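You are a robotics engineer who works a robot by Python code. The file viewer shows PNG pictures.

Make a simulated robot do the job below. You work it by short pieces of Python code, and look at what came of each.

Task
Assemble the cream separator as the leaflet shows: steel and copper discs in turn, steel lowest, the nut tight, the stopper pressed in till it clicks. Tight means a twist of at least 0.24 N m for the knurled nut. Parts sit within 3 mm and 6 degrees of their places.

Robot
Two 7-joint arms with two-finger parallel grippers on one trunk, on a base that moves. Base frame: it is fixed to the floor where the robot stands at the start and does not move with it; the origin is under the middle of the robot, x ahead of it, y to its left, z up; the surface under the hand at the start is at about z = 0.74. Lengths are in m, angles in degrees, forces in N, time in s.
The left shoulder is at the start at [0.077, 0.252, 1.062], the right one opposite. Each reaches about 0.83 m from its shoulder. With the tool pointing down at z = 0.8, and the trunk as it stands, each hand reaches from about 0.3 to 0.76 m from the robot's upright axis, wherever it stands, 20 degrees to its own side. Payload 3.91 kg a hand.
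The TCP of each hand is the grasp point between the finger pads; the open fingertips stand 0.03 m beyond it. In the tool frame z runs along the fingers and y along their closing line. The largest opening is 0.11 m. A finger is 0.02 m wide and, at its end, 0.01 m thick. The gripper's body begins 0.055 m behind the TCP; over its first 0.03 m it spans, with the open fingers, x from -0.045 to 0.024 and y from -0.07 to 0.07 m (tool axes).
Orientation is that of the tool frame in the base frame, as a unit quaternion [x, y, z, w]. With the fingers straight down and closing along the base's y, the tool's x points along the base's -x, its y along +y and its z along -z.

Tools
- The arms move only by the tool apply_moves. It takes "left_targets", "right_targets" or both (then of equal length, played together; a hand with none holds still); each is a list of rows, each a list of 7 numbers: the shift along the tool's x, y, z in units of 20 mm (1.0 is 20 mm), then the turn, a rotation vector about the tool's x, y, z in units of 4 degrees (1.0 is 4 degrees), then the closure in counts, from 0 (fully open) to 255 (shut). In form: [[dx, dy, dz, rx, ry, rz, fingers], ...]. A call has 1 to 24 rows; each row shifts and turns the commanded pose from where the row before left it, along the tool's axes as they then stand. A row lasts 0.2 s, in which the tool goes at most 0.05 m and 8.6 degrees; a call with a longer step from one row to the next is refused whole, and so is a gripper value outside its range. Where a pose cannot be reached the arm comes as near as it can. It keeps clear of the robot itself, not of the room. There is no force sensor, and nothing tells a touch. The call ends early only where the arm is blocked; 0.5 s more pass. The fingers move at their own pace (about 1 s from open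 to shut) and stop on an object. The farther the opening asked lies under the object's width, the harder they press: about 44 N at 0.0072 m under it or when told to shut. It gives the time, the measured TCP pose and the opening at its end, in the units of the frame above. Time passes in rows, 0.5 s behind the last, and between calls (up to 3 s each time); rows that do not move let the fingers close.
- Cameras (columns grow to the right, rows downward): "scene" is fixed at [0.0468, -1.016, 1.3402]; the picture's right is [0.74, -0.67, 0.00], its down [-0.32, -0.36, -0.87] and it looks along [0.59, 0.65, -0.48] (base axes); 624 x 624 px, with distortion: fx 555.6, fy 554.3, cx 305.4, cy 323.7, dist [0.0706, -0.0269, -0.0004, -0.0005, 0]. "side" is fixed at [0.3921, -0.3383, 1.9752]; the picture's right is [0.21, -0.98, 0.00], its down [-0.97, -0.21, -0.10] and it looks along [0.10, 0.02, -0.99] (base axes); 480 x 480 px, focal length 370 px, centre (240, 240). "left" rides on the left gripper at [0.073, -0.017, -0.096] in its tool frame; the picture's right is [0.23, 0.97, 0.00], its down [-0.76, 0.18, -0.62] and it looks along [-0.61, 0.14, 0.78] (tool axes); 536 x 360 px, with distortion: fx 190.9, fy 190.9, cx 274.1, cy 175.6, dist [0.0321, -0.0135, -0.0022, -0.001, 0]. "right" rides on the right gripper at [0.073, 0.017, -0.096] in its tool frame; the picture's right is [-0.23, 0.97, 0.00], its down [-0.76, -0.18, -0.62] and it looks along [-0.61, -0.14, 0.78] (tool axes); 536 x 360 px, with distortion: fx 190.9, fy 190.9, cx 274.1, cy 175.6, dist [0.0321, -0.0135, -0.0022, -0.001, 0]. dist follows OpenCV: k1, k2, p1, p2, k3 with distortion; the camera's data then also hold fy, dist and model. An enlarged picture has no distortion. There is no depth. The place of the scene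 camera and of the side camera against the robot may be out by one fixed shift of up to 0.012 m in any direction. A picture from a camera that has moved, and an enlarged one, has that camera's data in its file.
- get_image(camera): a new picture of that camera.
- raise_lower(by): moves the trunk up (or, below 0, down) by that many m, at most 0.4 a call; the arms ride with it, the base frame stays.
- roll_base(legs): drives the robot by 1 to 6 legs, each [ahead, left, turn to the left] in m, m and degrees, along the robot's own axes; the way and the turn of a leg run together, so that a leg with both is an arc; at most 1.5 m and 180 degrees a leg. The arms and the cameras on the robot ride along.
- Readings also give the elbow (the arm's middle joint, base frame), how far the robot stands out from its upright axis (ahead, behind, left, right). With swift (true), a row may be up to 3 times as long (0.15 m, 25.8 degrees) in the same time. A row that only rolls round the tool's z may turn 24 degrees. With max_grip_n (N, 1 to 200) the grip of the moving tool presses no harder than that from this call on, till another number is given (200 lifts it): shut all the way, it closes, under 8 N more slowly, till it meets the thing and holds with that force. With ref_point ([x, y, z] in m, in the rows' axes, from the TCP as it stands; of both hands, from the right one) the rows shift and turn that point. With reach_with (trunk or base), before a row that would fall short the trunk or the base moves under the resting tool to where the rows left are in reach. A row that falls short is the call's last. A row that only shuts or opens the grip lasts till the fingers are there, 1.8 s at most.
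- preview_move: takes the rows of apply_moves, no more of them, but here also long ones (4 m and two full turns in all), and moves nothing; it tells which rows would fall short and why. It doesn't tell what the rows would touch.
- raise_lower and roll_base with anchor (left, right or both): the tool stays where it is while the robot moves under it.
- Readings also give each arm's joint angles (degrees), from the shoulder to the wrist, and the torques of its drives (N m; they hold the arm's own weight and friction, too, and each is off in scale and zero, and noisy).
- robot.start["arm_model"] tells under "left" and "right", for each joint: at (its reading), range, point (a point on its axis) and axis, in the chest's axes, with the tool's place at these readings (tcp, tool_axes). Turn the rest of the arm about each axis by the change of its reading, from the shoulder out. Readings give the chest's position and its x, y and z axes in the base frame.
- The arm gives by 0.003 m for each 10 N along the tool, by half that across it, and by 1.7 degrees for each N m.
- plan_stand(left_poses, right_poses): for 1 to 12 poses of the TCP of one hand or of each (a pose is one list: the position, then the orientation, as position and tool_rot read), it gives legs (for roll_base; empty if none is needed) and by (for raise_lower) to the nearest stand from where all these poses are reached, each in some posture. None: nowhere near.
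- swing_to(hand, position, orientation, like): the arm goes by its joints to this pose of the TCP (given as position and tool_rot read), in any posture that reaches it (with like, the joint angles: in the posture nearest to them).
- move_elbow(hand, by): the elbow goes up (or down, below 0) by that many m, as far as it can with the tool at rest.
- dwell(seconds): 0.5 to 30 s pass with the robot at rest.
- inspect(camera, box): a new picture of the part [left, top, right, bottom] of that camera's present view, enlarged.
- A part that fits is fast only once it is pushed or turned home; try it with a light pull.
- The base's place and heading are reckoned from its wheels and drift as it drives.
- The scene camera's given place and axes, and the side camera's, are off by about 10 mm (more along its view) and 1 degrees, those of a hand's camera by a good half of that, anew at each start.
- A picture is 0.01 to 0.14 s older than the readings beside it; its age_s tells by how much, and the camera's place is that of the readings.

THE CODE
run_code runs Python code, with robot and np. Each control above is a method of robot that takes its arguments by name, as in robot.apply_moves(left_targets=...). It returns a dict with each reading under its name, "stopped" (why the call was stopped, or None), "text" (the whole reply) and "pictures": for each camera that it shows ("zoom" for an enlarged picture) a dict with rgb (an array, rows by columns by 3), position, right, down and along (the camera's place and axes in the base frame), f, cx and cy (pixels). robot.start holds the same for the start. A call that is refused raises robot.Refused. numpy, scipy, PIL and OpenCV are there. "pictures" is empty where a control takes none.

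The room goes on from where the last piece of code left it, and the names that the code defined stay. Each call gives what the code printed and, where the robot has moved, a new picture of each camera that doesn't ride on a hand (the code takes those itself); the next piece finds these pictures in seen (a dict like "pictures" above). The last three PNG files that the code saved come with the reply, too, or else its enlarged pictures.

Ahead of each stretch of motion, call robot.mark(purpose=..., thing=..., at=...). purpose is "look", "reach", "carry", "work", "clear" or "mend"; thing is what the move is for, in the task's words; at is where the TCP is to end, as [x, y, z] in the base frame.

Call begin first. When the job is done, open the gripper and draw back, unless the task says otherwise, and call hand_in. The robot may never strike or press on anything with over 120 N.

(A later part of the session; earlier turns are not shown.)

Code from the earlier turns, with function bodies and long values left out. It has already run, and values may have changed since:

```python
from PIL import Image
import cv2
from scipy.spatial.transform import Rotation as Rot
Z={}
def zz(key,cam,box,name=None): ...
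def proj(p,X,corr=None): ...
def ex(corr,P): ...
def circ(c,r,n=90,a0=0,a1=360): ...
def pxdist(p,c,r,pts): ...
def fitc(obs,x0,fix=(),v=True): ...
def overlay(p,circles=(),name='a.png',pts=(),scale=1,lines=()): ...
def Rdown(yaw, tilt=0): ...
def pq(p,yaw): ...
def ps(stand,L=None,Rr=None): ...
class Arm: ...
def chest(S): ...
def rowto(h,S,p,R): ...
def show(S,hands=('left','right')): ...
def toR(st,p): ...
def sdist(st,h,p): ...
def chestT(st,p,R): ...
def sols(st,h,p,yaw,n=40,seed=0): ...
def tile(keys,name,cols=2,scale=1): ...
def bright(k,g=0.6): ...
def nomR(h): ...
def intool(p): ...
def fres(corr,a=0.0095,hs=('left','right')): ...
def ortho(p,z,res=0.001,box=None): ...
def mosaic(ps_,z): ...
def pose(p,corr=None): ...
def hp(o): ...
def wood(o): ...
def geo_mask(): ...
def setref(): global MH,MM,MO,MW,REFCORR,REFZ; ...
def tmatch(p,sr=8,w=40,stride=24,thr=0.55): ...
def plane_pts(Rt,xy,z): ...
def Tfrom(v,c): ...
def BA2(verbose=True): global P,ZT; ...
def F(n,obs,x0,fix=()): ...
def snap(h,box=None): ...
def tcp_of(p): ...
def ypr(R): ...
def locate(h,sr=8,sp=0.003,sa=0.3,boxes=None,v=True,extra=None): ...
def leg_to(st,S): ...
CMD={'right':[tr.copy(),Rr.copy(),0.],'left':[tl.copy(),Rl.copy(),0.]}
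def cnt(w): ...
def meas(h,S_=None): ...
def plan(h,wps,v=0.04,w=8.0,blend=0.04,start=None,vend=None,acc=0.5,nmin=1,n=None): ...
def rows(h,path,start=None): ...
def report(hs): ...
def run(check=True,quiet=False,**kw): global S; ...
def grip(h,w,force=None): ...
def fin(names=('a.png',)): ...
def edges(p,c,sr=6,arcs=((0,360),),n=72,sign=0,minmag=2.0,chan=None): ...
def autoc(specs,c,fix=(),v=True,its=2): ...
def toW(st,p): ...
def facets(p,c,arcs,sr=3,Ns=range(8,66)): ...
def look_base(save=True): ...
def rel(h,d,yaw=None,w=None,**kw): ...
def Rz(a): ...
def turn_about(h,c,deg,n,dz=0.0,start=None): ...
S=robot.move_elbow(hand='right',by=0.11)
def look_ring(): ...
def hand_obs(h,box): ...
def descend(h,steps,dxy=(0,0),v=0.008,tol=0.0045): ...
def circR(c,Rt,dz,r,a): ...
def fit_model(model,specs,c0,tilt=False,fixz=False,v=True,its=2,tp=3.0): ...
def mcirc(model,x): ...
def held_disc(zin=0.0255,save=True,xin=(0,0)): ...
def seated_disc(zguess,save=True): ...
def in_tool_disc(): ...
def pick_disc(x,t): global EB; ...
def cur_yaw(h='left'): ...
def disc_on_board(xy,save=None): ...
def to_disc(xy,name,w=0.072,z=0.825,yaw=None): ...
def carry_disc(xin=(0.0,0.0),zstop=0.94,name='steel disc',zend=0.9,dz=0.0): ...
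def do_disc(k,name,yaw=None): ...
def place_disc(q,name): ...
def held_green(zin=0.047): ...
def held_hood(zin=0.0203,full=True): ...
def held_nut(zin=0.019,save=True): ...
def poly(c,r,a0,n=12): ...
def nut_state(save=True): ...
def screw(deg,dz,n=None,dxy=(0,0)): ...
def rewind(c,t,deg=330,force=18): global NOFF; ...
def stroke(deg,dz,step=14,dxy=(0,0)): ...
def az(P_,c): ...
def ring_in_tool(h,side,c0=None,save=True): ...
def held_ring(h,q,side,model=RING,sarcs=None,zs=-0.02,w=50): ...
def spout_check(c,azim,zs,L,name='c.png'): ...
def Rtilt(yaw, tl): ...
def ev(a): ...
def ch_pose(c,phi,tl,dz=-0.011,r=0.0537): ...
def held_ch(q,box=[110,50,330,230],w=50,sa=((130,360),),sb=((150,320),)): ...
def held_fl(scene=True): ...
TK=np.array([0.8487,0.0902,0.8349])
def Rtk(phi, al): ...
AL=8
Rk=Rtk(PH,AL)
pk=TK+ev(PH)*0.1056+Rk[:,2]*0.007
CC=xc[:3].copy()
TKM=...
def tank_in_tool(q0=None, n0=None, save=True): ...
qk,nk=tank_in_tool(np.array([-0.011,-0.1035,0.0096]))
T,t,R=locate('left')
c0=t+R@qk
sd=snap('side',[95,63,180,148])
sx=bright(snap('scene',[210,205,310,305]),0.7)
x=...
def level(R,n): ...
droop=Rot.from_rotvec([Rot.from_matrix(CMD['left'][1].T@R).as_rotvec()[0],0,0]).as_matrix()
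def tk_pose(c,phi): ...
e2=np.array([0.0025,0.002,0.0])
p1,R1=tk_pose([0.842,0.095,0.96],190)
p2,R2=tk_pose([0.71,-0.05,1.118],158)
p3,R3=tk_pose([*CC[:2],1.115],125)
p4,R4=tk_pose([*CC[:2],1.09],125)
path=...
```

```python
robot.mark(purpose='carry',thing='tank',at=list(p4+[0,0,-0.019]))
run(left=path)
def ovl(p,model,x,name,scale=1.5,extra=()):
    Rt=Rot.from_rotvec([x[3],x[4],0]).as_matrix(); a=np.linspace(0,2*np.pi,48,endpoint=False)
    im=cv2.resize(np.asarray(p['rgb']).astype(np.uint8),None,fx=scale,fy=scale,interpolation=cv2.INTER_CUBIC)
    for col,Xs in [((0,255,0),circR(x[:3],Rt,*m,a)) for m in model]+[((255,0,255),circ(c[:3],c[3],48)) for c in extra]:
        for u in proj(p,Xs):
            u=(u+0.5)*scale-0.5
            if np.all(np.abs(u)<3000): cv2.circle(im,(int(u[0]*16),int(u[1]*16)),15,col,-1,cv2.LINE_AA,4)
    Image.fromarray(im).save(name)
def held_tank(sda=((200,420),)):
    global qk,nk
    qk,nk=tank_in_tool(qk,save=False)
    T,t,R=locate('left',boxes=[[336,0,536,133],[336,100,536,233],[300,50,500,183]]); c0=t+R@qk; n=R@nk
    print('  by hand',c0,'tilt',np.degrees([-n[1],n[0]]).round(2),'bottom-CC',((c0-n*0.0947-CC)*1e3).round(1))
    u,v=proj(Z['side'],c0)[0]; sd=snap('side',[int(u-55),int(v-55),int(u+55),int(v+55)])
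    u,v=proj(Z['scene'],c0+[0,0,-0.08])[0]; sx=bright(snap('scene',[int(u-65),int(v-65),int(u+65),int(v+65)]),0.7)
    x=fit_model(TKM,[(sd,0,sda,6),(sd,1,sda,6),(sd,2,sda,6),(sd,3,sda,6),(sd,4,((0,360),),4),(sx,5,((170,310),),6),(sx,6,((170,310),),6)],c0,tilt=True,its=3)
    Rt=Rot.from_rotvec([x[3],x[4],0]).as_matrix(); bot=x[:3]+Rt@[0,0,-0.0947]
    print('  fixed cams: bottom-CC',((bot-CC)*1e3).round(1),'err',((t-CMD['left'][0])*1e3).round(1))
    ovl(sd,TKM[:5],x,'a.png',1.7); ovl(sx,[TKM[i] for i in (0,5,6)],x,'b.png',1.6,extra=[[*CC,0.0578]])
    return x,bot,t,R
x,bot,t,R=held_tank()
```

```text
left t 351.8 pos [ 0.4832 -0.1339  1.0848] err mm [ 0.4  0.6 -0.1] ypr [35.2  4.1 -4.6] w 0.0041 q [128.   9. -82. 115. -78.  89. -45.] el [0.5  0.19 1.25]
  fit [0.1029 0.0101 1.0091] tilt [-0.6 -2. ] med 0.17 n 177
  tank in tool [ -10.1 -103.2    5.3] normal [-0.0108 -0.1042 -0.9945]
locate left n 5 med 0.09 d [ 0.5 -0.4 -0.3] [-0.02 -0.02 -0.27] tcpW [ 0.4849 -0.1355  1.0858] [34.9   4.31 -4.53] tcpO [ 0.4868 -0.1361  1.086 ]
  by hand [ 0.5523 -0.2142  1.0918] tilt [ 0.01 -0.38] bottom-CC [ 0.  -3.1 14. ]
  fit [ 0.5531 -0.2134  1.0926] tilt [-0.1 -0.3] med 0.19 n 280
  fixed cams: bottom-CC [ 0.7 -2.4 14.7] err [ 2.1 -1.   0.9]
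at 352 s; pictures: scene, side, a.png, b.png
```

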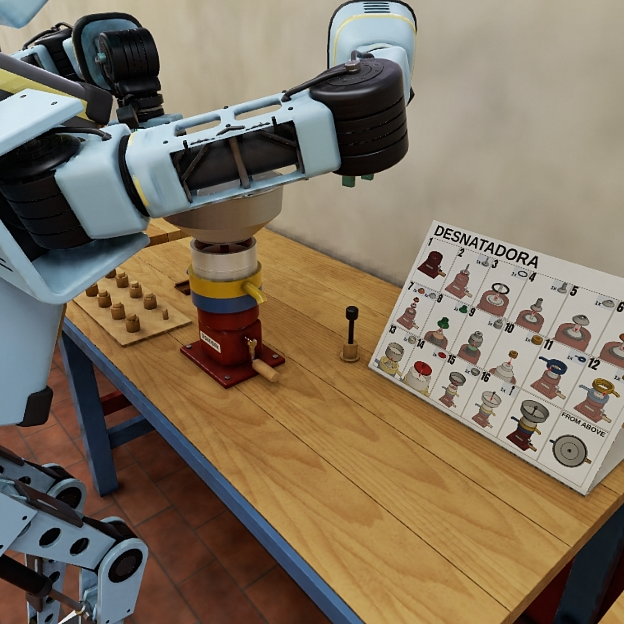

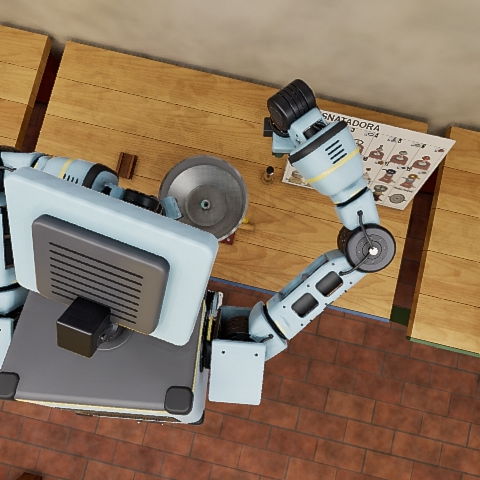

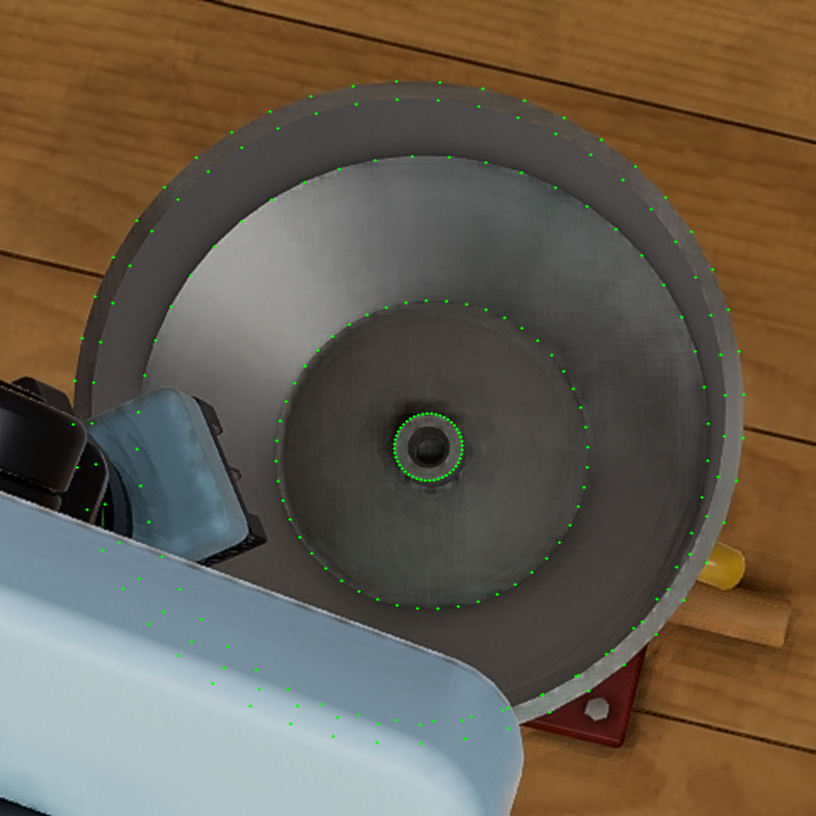

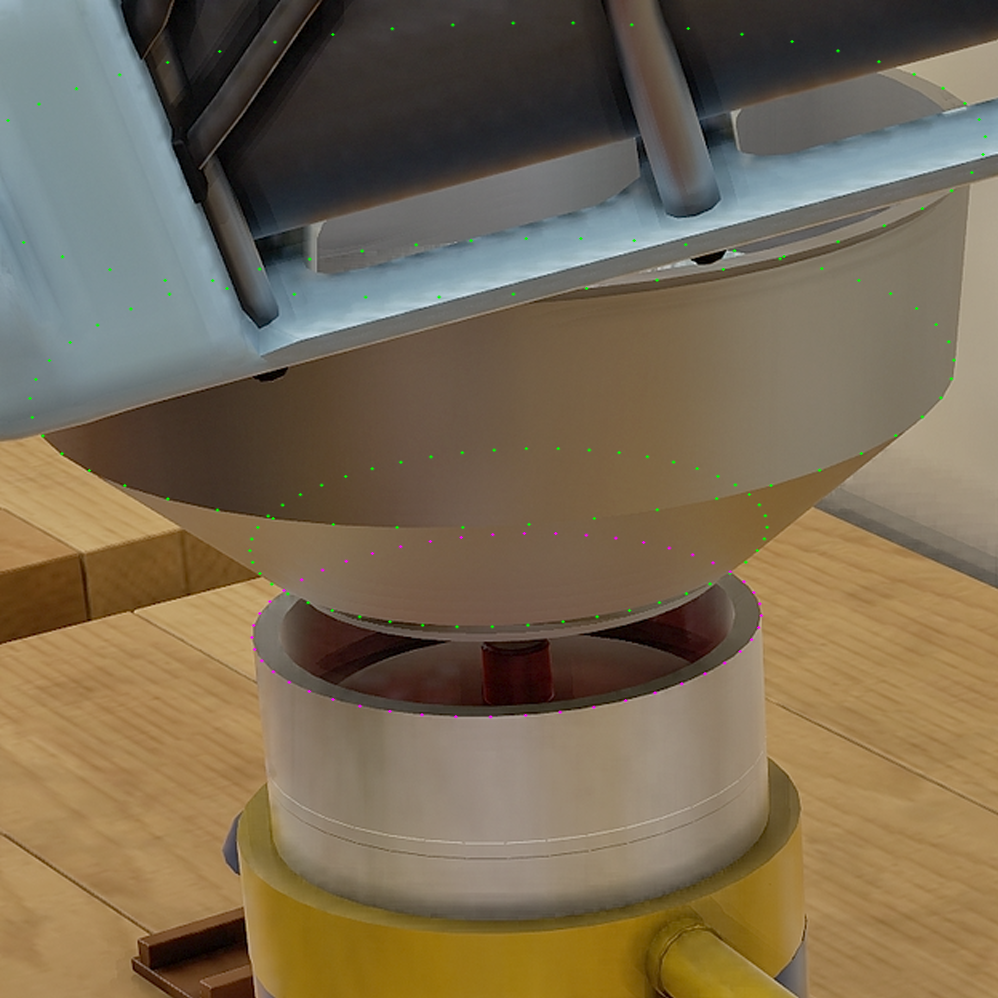

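```python
TG=CC[:2]+[0.0002,0.0003]; d=TG-bot[:2]
run(left=rel('left',[d[0]*0.8,d[1]*0.8,-0.0117],v=0.01))
x,bot,t,R=held_tank()
```

```text
left t 353.4 pos [ 0.483  -0.1295  1.0718] err mm [ 0.6  2.8 -1.4] ypr [35.2  4.2 -4.7] w 0.0042 q [127.   9. -83. 116. -80.  88. -44.] el [0.5  0.19 1.24]
  fit [0.1028 0.0101 1.0093] tilt [-0.6 -2. ] med 0.2 n 176
  tank in tool [ -10.1 -103.1    5.1] normal [-0.0112 -0.1051 -0.9944]
locate left n 5 med 0.22 d [ 1.5 -0.7  0.6] [ 0.08 -0.08 -0.24] tcpW [ 0.4843 -0.132   1.0735] [34.9   4.29 -4.59] tcpO [ 0.4851 -0.1324  1.0727]
  by hand [ 0.5515 -0.2107  1.0797] tilt [-0.02 -0.31] bottom-CC [-0.8  0.4  1.8]
  fit [ 0.5523 -0.2101  1.0801] tilt [-0.1 -0.3] med 0.22 n 283
  fixed cams: bottom-CC [-0.1  0.8  2.3] err [1.9 0.4 0.3]
at 353 s; pictures: scene, side, a.png, b.png
```

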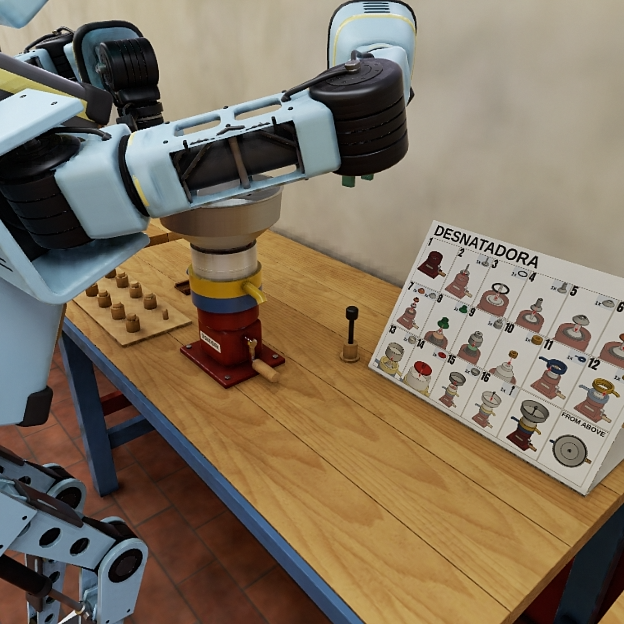

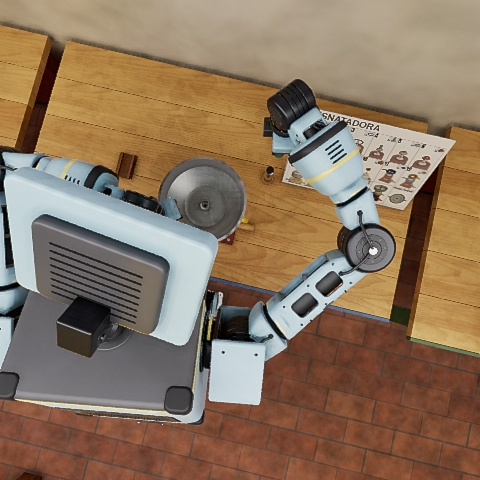

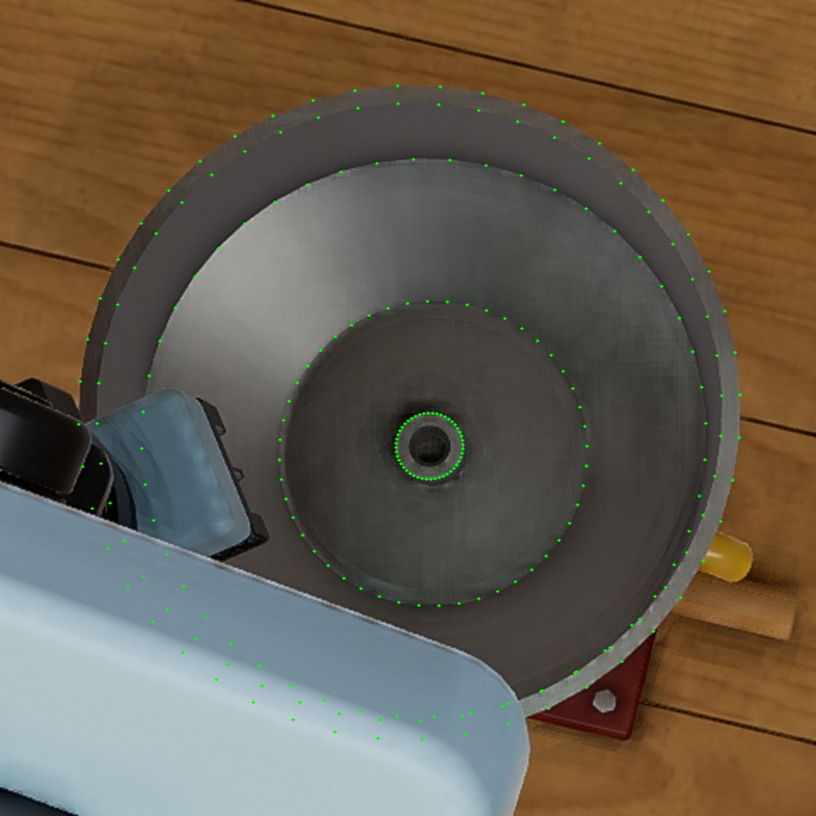

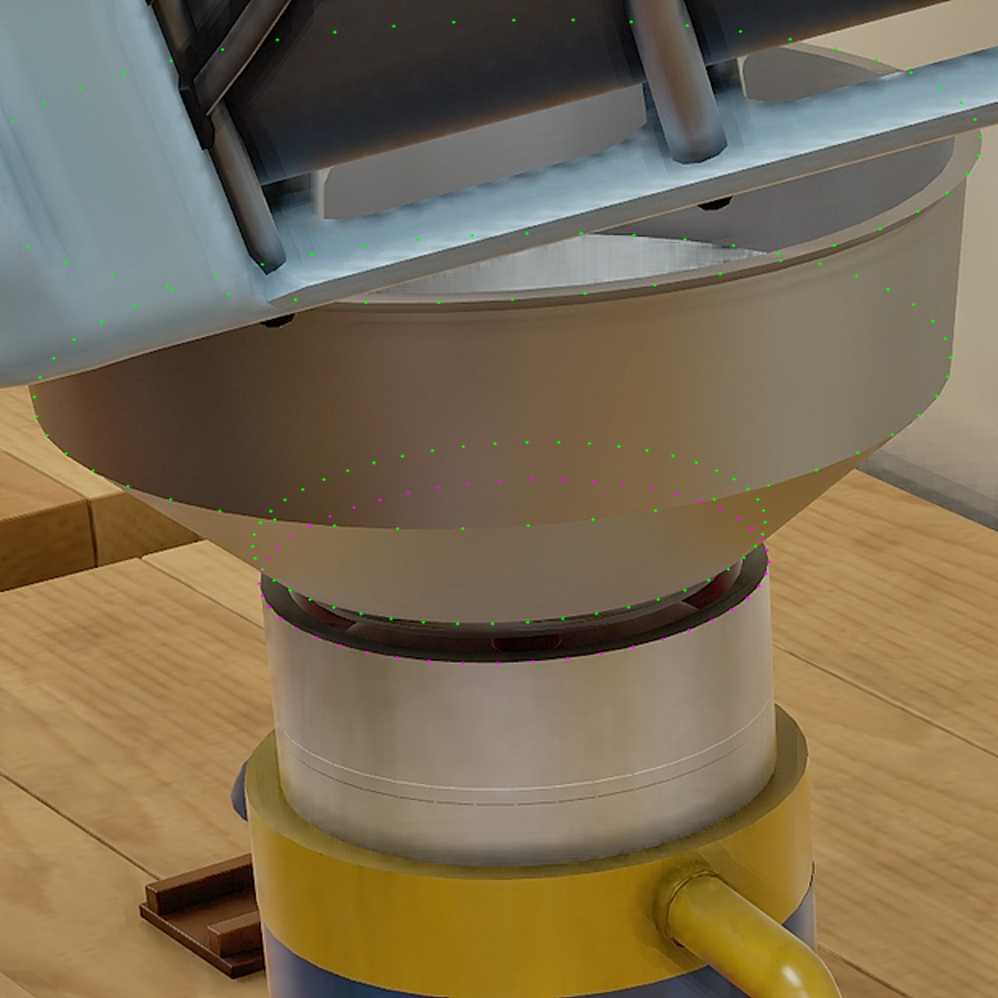

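```python
run(left=rel('left',[0.0002,-0.0003,-0.0103],v=0.005)); print(S['left_joint torques'])
x,bot,t,R=held_tank()
```

```text
left t 354.6 pos [ 0.4846 -0.1319  1.0639] err mm [2.  0.7 1. ] ypr [35.2  4.2 -4.8] w 0.0042 q [127.   9. -85. 116. -81.  87. -45.] el [0.5  0.19 1.24]
[14.28, 1.81, 5.14, -2.68, -0.19, -0.02, 0.26]
  fit [0.1028 0.0101 1.0092] tilt [-0.7 -2. ] med 0.23 n 171
  tank in tool [ -10.1 -103.1    5.2] normal [-0.0115 -0.1044 -0.9945]
locate left n 5 med 0.14 d [ 1.2 -2.3  0.5] [ 0.01 -0.06 -0.13] tcpW [ 0.4855 -0.1327  1.0647] [34.85  4.4  -4.69] tcpO [ 0.4866 -0.1315  1.0641]
  by hand [ 0.5527 -0.2114  1.0712] tilt [-0.16 -0.43] bottom-CC [ 0.5 -0.6 -6.7]
  fit [ 0.5539 -0.2109  1.0711] tilt [-0.3 -0.3] med 0.18 n 283
  fixed cams: bottom-CC [ 1.5 -0.2 -6.7] err [ 2.9 -0.1  1.8]
at 355 s; pictures: scene, side, a.png, b.png
```

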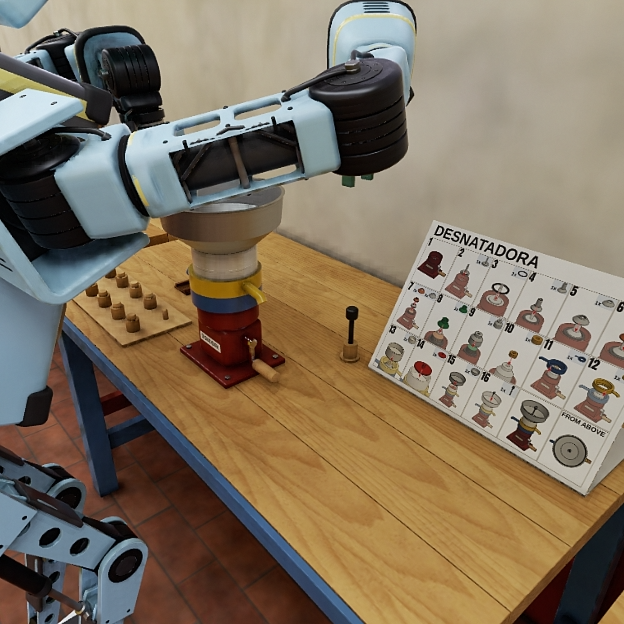

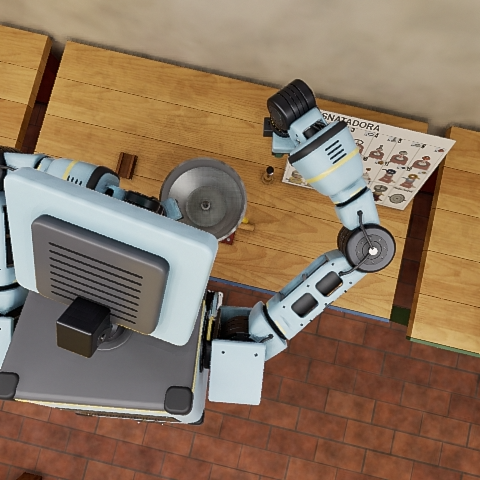

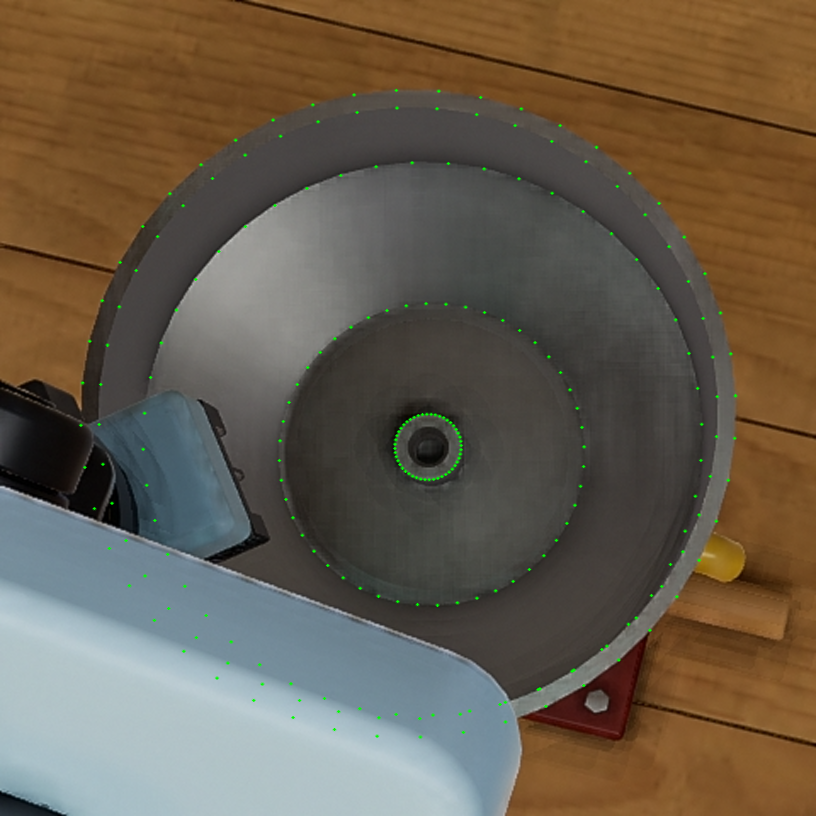

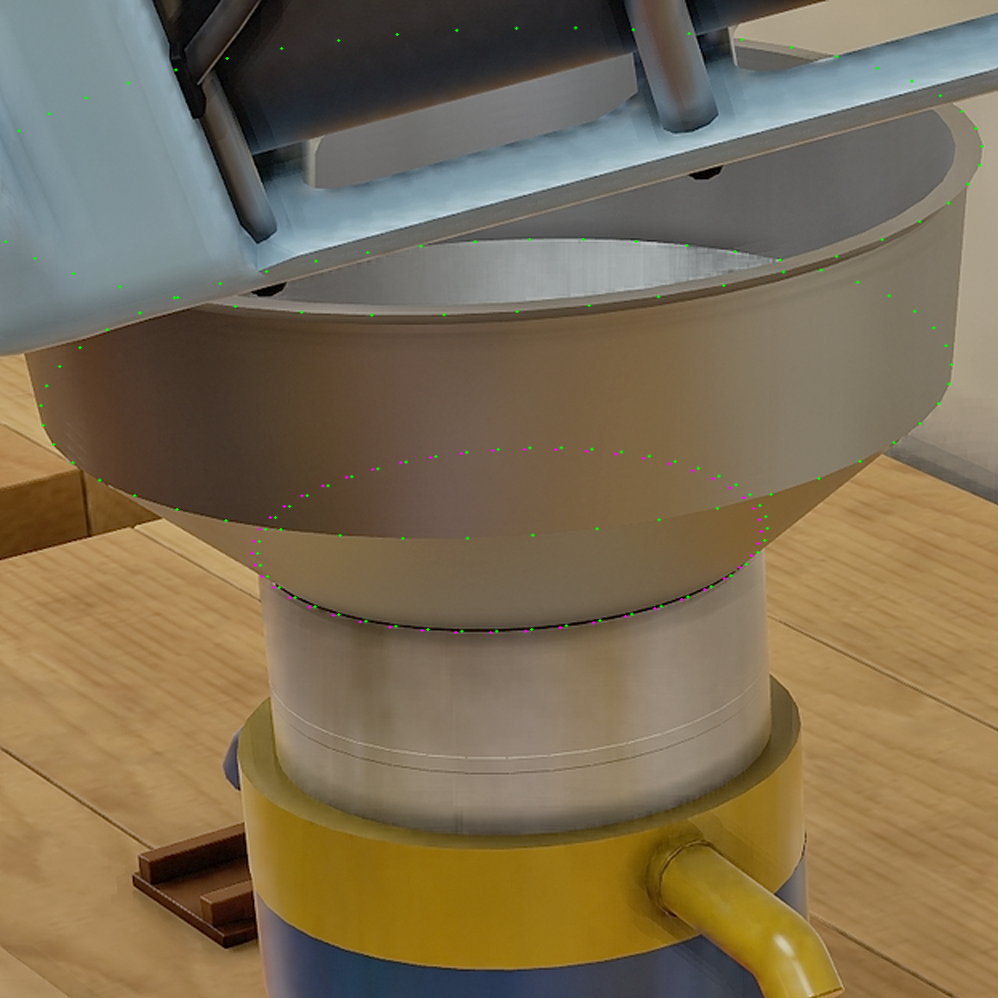

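```python
p0,R0,_=CMD['left']; p0=p0.copy(); st=[p0,R0,cnt(0.028)]
pl=plan('left',[(p0-R0[:,2]*0.085,None,None),(np.array([0.52,0.10,1.13]),Rdown(60),0.06)],v=0.035,blend=0.035,start=st)
print(np.round([p[0] for p in pl],3))
ST=np.array([0.7301,-0.3628,0.8513]); ps_=ST+[0,0,0.001]
pr=plan('right',[(ps_+[0.002,0.001,0.052],Rdown(100),0.045)],v=0.035)
pr=[tuple(CMD['right'])]*3+pr
print(len(pl),len(pr))
robot.mark(purpose='clear',thing='tank',at=[0.52,0.10,1.13])
grip('left',0.028)
robot.mark(purpose='reach',thing='stopper',at=list(ps_))
run(left=pl,right=pr)
def tank_fit(sxa=((170,310),),use_scene=True):
    c0=np.r_[CC[:2],1.0711]
    u,v=proj(Z['side'],c0)[0]; sd=snap('side',[int(u-55),int(v-55),int(u+55),int(v+55)])
    u,v=proj(Z['scene'],c0+[0,0,-0.1])[0]; sx=bright(snap('scene',[int(u-75),int(v-75),int(u+75),int(v+75)]),0.7)
    a=((220,490),)
    x=fit_model(TKM,[(sd,0,a,6),(sd,1,a,6),(sd,2,a,6),(sd,3,((0,360),),6),(sd,4,((0,360),),4)]+([(sx,5,sxa,6),(sx,6,sxa,6)] if use_scene else []),c0,tilt=True,its=3,fixz=not use_scene)
    ovl(sd,TKM[:5],x,'b.png',1.5); ovl(sx,[TKM[i] for i in (0,5,6)],x,'c.png',1.3,extra=[[*CC,0.0578]])
    return x
xt=tank_fit(use_scene=False)
T,t,R=locate('right'); ph=snap('right',[180,40,360,200]); ph['T']=T
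overlay(bright(ph,0.6),[[*ST,0.009],[*ST[:2],ST[2]-0.003,0.012],[*ST[:2],ST[2]-0.022,0.012]],'a.png',scale=1.6); print((t-CMD['right'][0])*1e3)
```

```text
[[ 0.482 -0.132  1.071]
 [ 0.48  -0.13   1.095]
 [ 0.478 -0.126  1.127]
 [ 0.481 -0.101  1.145]
 [ 0.488 -0.069  1.143]
 [ 0.494 -0.037  1.141]
 [ 0.5   -0.005  1.138]
 [ 0.506  0.027  1.136]
 [ 0.512  0.058  1.133]
 [ 0.516  0.081  1.131]
 [ 0.519  0.095  1.13 ]
 [ 0.52   0.1    1.13 ]]
12 12
left t 355.2 pos [ 0.4853 -0.1315  1.0626] err mm [ 2.7  1.1 -0.3] ypr [35.2  4.4 -4.6] w 0.0283 q [127.   9. -85. 116. -81.  87. -45.] el [0.5  0.19 1.24]
left t 358.4 pos [0.5218 0.1004 1.1305] err mm [1.8 0.4 0.5] ypr [60.1  0.1  0.2] w 0.0599 q [130.  45. -79. 119. -70. 103. -50.] el [0.4  0.37 1.24]
right t 358.4 pos [ 0.7289 -0.3636  0.9051] err mm [-3.2 -1.8  0.8] ypr [99.8  0.2  0. ] w 0.0442 q [ 113.   50. -102.   92.   89.  -78.  -50.] el [ 0.52 -0.57  1.16]
  fit [ 0.5543 -0.2115  1.0711] tilt [-0.  0.] med 0.14 n 294
locate right n 51 med 0.17 d [-0.2  0.1  1.4] [ 0.03 -0.06 -0.04] tcpW [ 0.7292 -0.3648  0.9072] [99.8   0.25  0.04] tcpO [ 0.7319 -0.3662  0.9057]
[-2.8814 -2.9667  2.8868]
at 358 s; pictures: scene, side, b.png, c.png, a.png
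```

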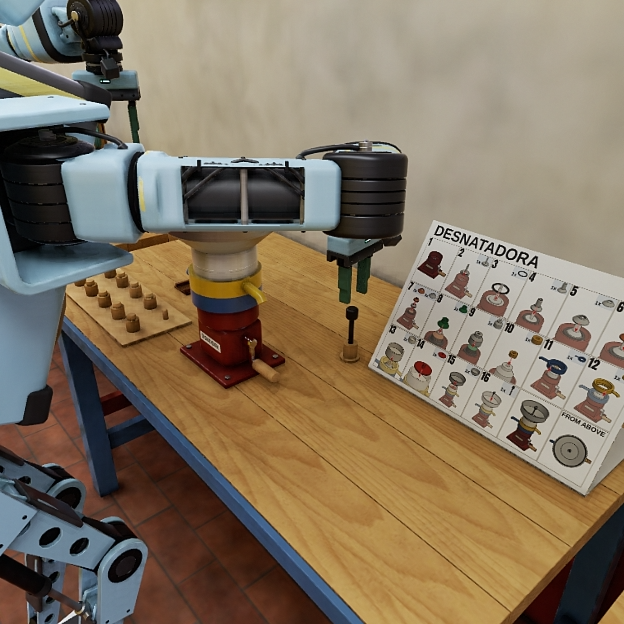

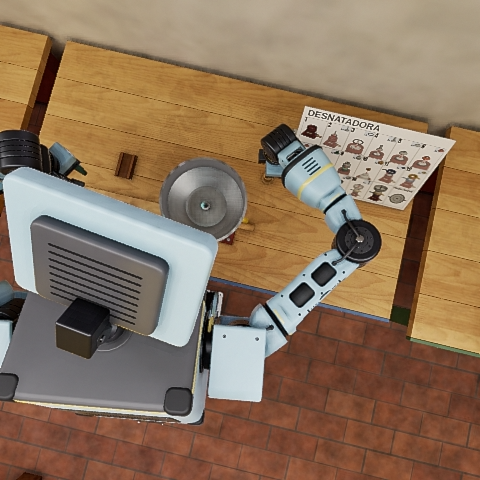

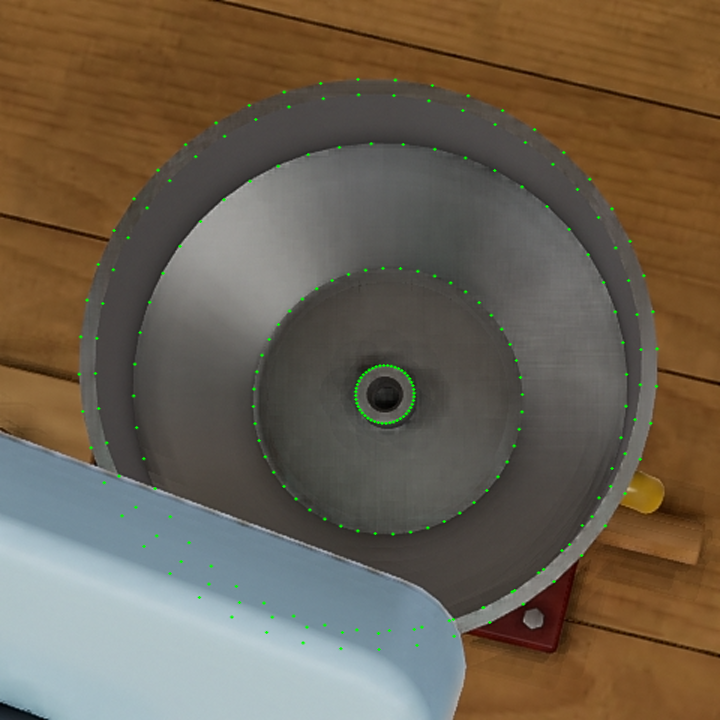

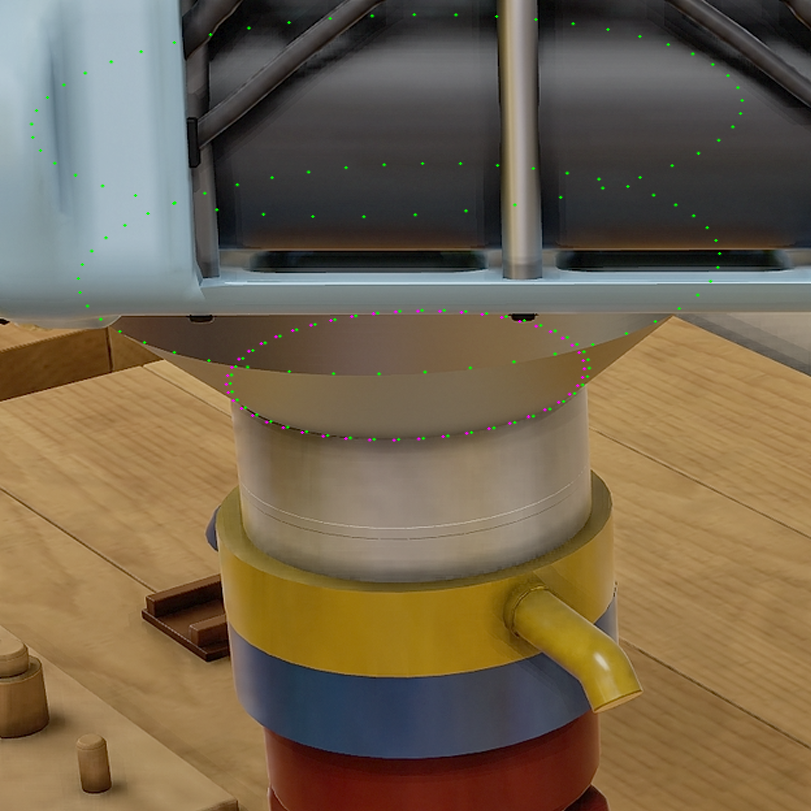

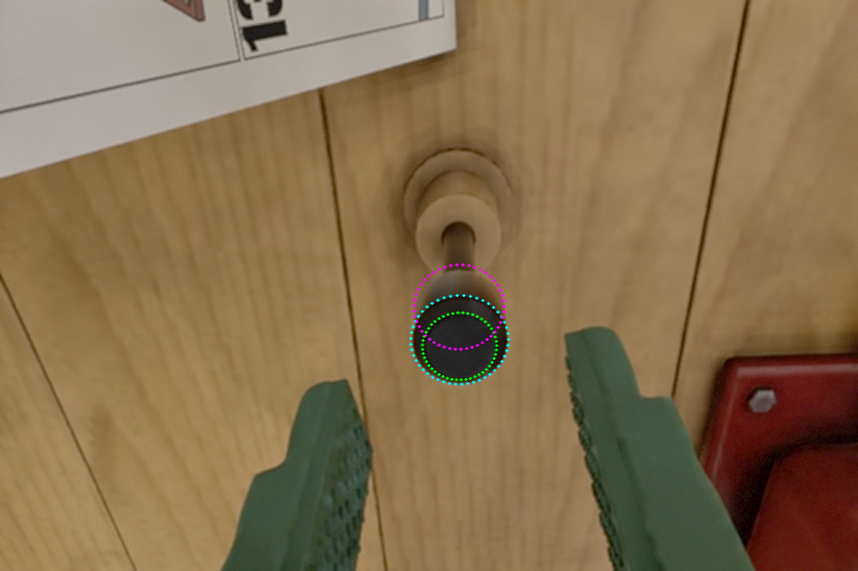

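```python
sx=bright(snap('scene',[315,298,385,368]),0.6); Z['stc']=sx
ph=bright(snap('right',[235,70,320,160]),0.6); ph['T']=T; Z['sth']=ph
L=[(np.r_[ST[:2],0.7402],ST)]
overlay(sx,[[*ST,0.009],[*ST[:2],ST[2]-0.003,0.012],[*ST[:2],ST[2]-0.021,0.012],[*ST[:2],0.776,0.005],[*ST[:2],0.776,0.0145],[*ST[:2],0.7402,0.02]],'a.png',scale=1.6,lines=L)
overlay(ph,[[*ST,0.009],[*ST[:2],ST[2]-0.003,0.012],[*ST[:2],ST[2]-0.021,0.012],[*ST[:2],0.776,0.005],[*ST[:2],0.776,0.0145],[*ST[:2],0.7402,0.02]],'b.png',scale=1.8,lines=L)
zz('lf16','scene',[462,380,532,450],'c.png')
```

```text
lf16 (624, 624, 3) 4969.7 -1385.6 -499.7
at 358 s; pictures: a.png, b.png, c.png
```

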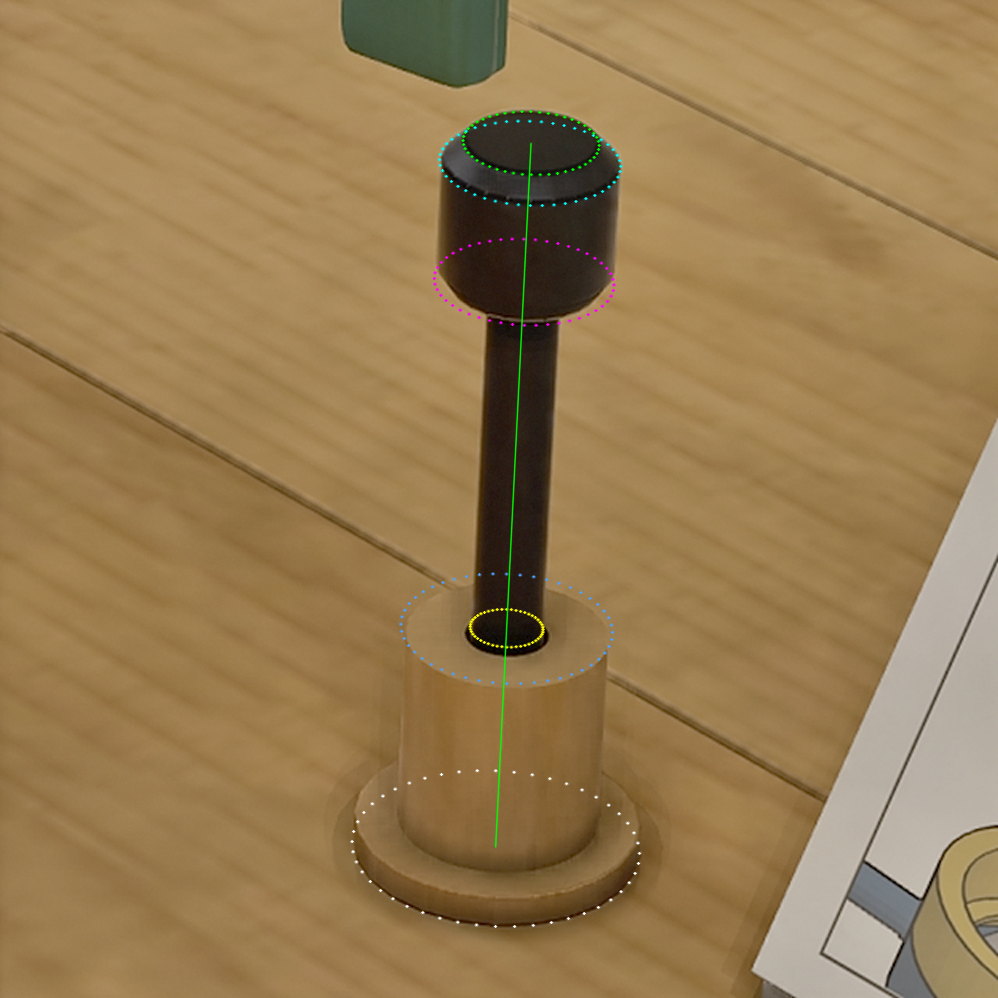

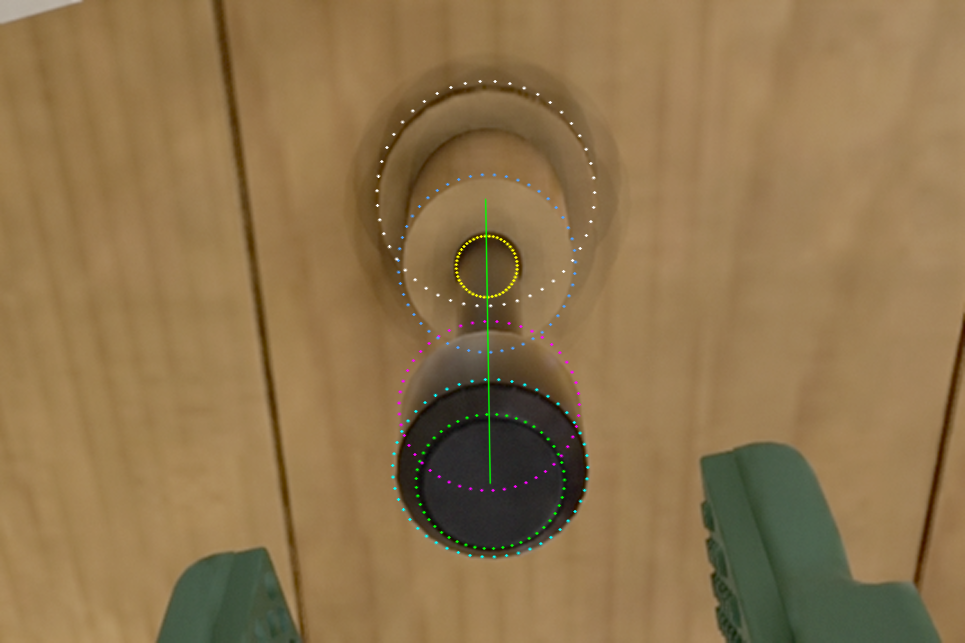

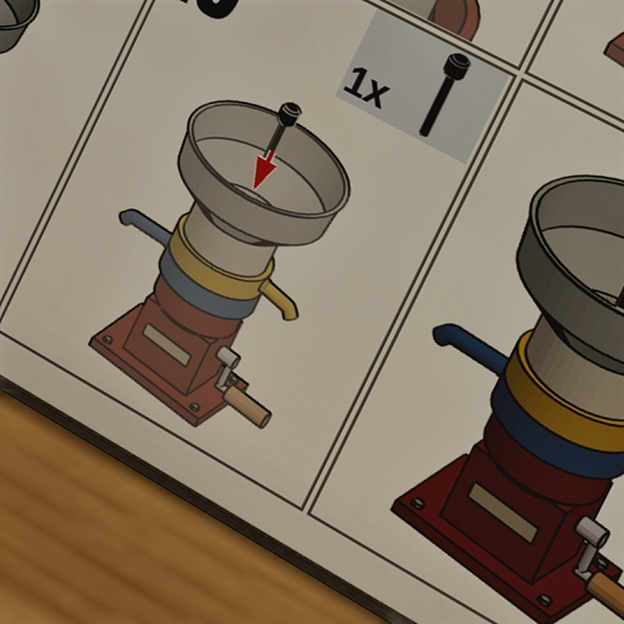

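```python
ST=np.array([0.7301,-0.3626,0.8513]); ps_=ST+[0,0,0.002]
e=t-CMD['right'][0]
run(right=plan('right',[(ps_-e,None,0.034)],v=0.025))
T,t,R=locate('right'); print('err in tool',(R.T@(t-ps_)*1e3).round(1))
ph=bright(snap('right',[200,80,360,240]),0.6); ph['T']=T
STM=[(0,0.0088),(-0.003,0.0119),(-0.0195,0.0119)]
x=fit_model(STM,[(ph,0,((0,360),),8),(ph,1,((0,360),),8)],ST,fixz=True); print('head in tool',(R.T@(x[:3]-t)*1e3).round(1))
overlay(ph,mcirc(STM,x),'a.png',scale=1.6)
```

```text
right t 360.0 pos [ 0.7304 -0.3612  0.8494] err mm [-2.6 -1.6 -1. ] ypr [99.8  0.  -0.2] w 0.0341 q [ 107.   48. -102.   88.   86.  -73.  -50.] el [ 0.52 -0.57  1.13]
locate right n 22 med 0.28 d [-0.6 -1.3  2.1] [ 0.09 -0.03 -0.11] tcpW [ 0.7311 -0.3616  0.8517] [99.82 -0.01  0.04] tcpO [ 0.7341 -0.3617  0.8494]
err in tool [-0.9 -1.2  1.6]
  fit [ 0.7301 -0.3627  0.8513] tilt [-0.  0.] med 0.89 n 140
head in tool [1.  1.2 0.4]
at 360 s; pictures: scene, side, a.png
```

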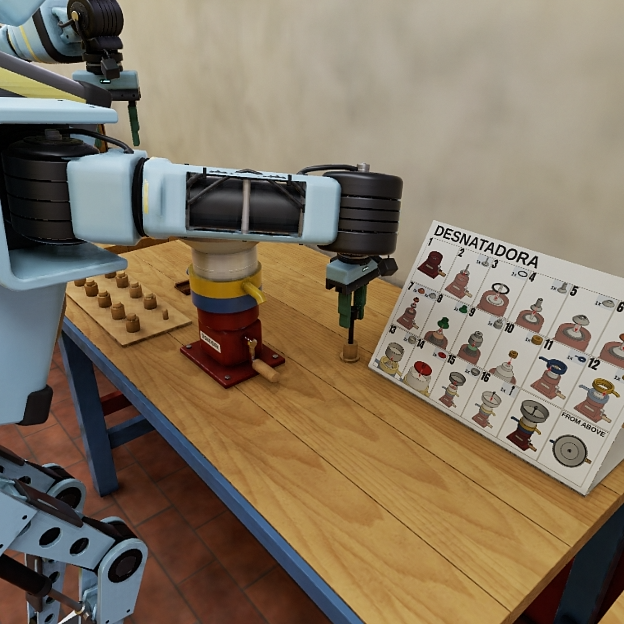

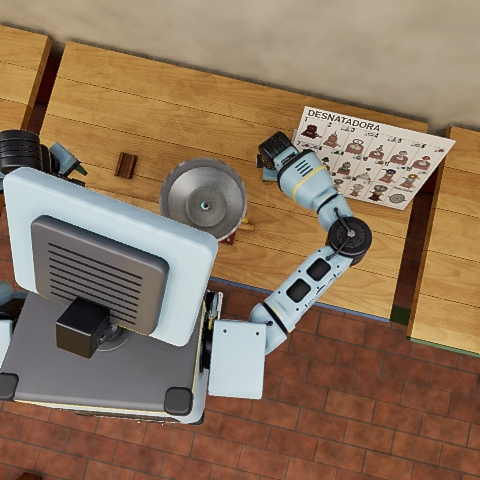

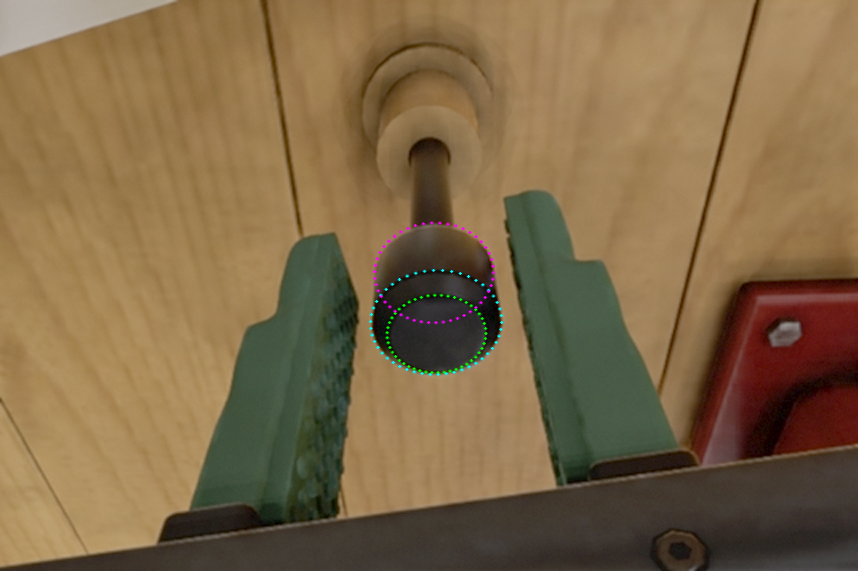

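```python
grip('right',0.0,force=44)
robot.mark(purpose='carry',thing='stopper',at=[xt[0],xt[1],1.11])
run(right=rel('right',[0,0,0.06],v=0.015))
T,t,R=locate('right')
ph=bright(snap('right',[235,80,325,200]),0.6); ph['T']=T; Z['sth2']=ph
u,v=proj(Z['scene'],t+[0,0,-0.07])[0]; sx=bright(snap('scene',[int(u-40),int(v-40),int(u+40),int(v+40)]),0.6); Z['stc2']=sx
top=t+R@np.array([0.001,0,0.0004]); tip=top+R[:,2]*0.106
cs=[[*top,0.0088],[*(top+R[:,2]*0.003),0.0119],[*(top+R[:,2]*0.0195),0.0119],[*tip,0.005]]
overlay(ph,cs,'a.png',scale=2.2,lines=[(top,tip)]); overlay(sx,cs+[[*ST[:2],0.7402,0.02]],'b.png',scale=1.6,lines=[(top,tip)])
```

```text
right t 360.6 pos [ 0.7305 -0.3612  0.8495] err mm [-2.5 -1.6 -0.9] ypr [99.8  0.  -0.2] w 0.0225 q [ 107.   48. -102.   88.   86.  -73.  -50.] el [ 0.52 -0.57  1.13]
right t 362.5 pos [ 0.7305 -0.3612  0.9102] err mm [-2.5 -1.6 -0.2] ypr [99.8  0.  -0.2] w 0.0225 q [ 115.   50. -102.   92.   90.  -79.  -49.] el [ 0.52 -0.58  1.16]
locate right n 46 med 0.19 d [-0.7 -1.4  2. ] [-0.04 -0.08 -0.08] tcpW [ 0.7302 -0.3622  0.912 ] [99.83  0.03 -0.05] tcpO [ 0.7332 -0.362   0.9101]
at 362 s; pictures: scene, side, a.png, b.png
```

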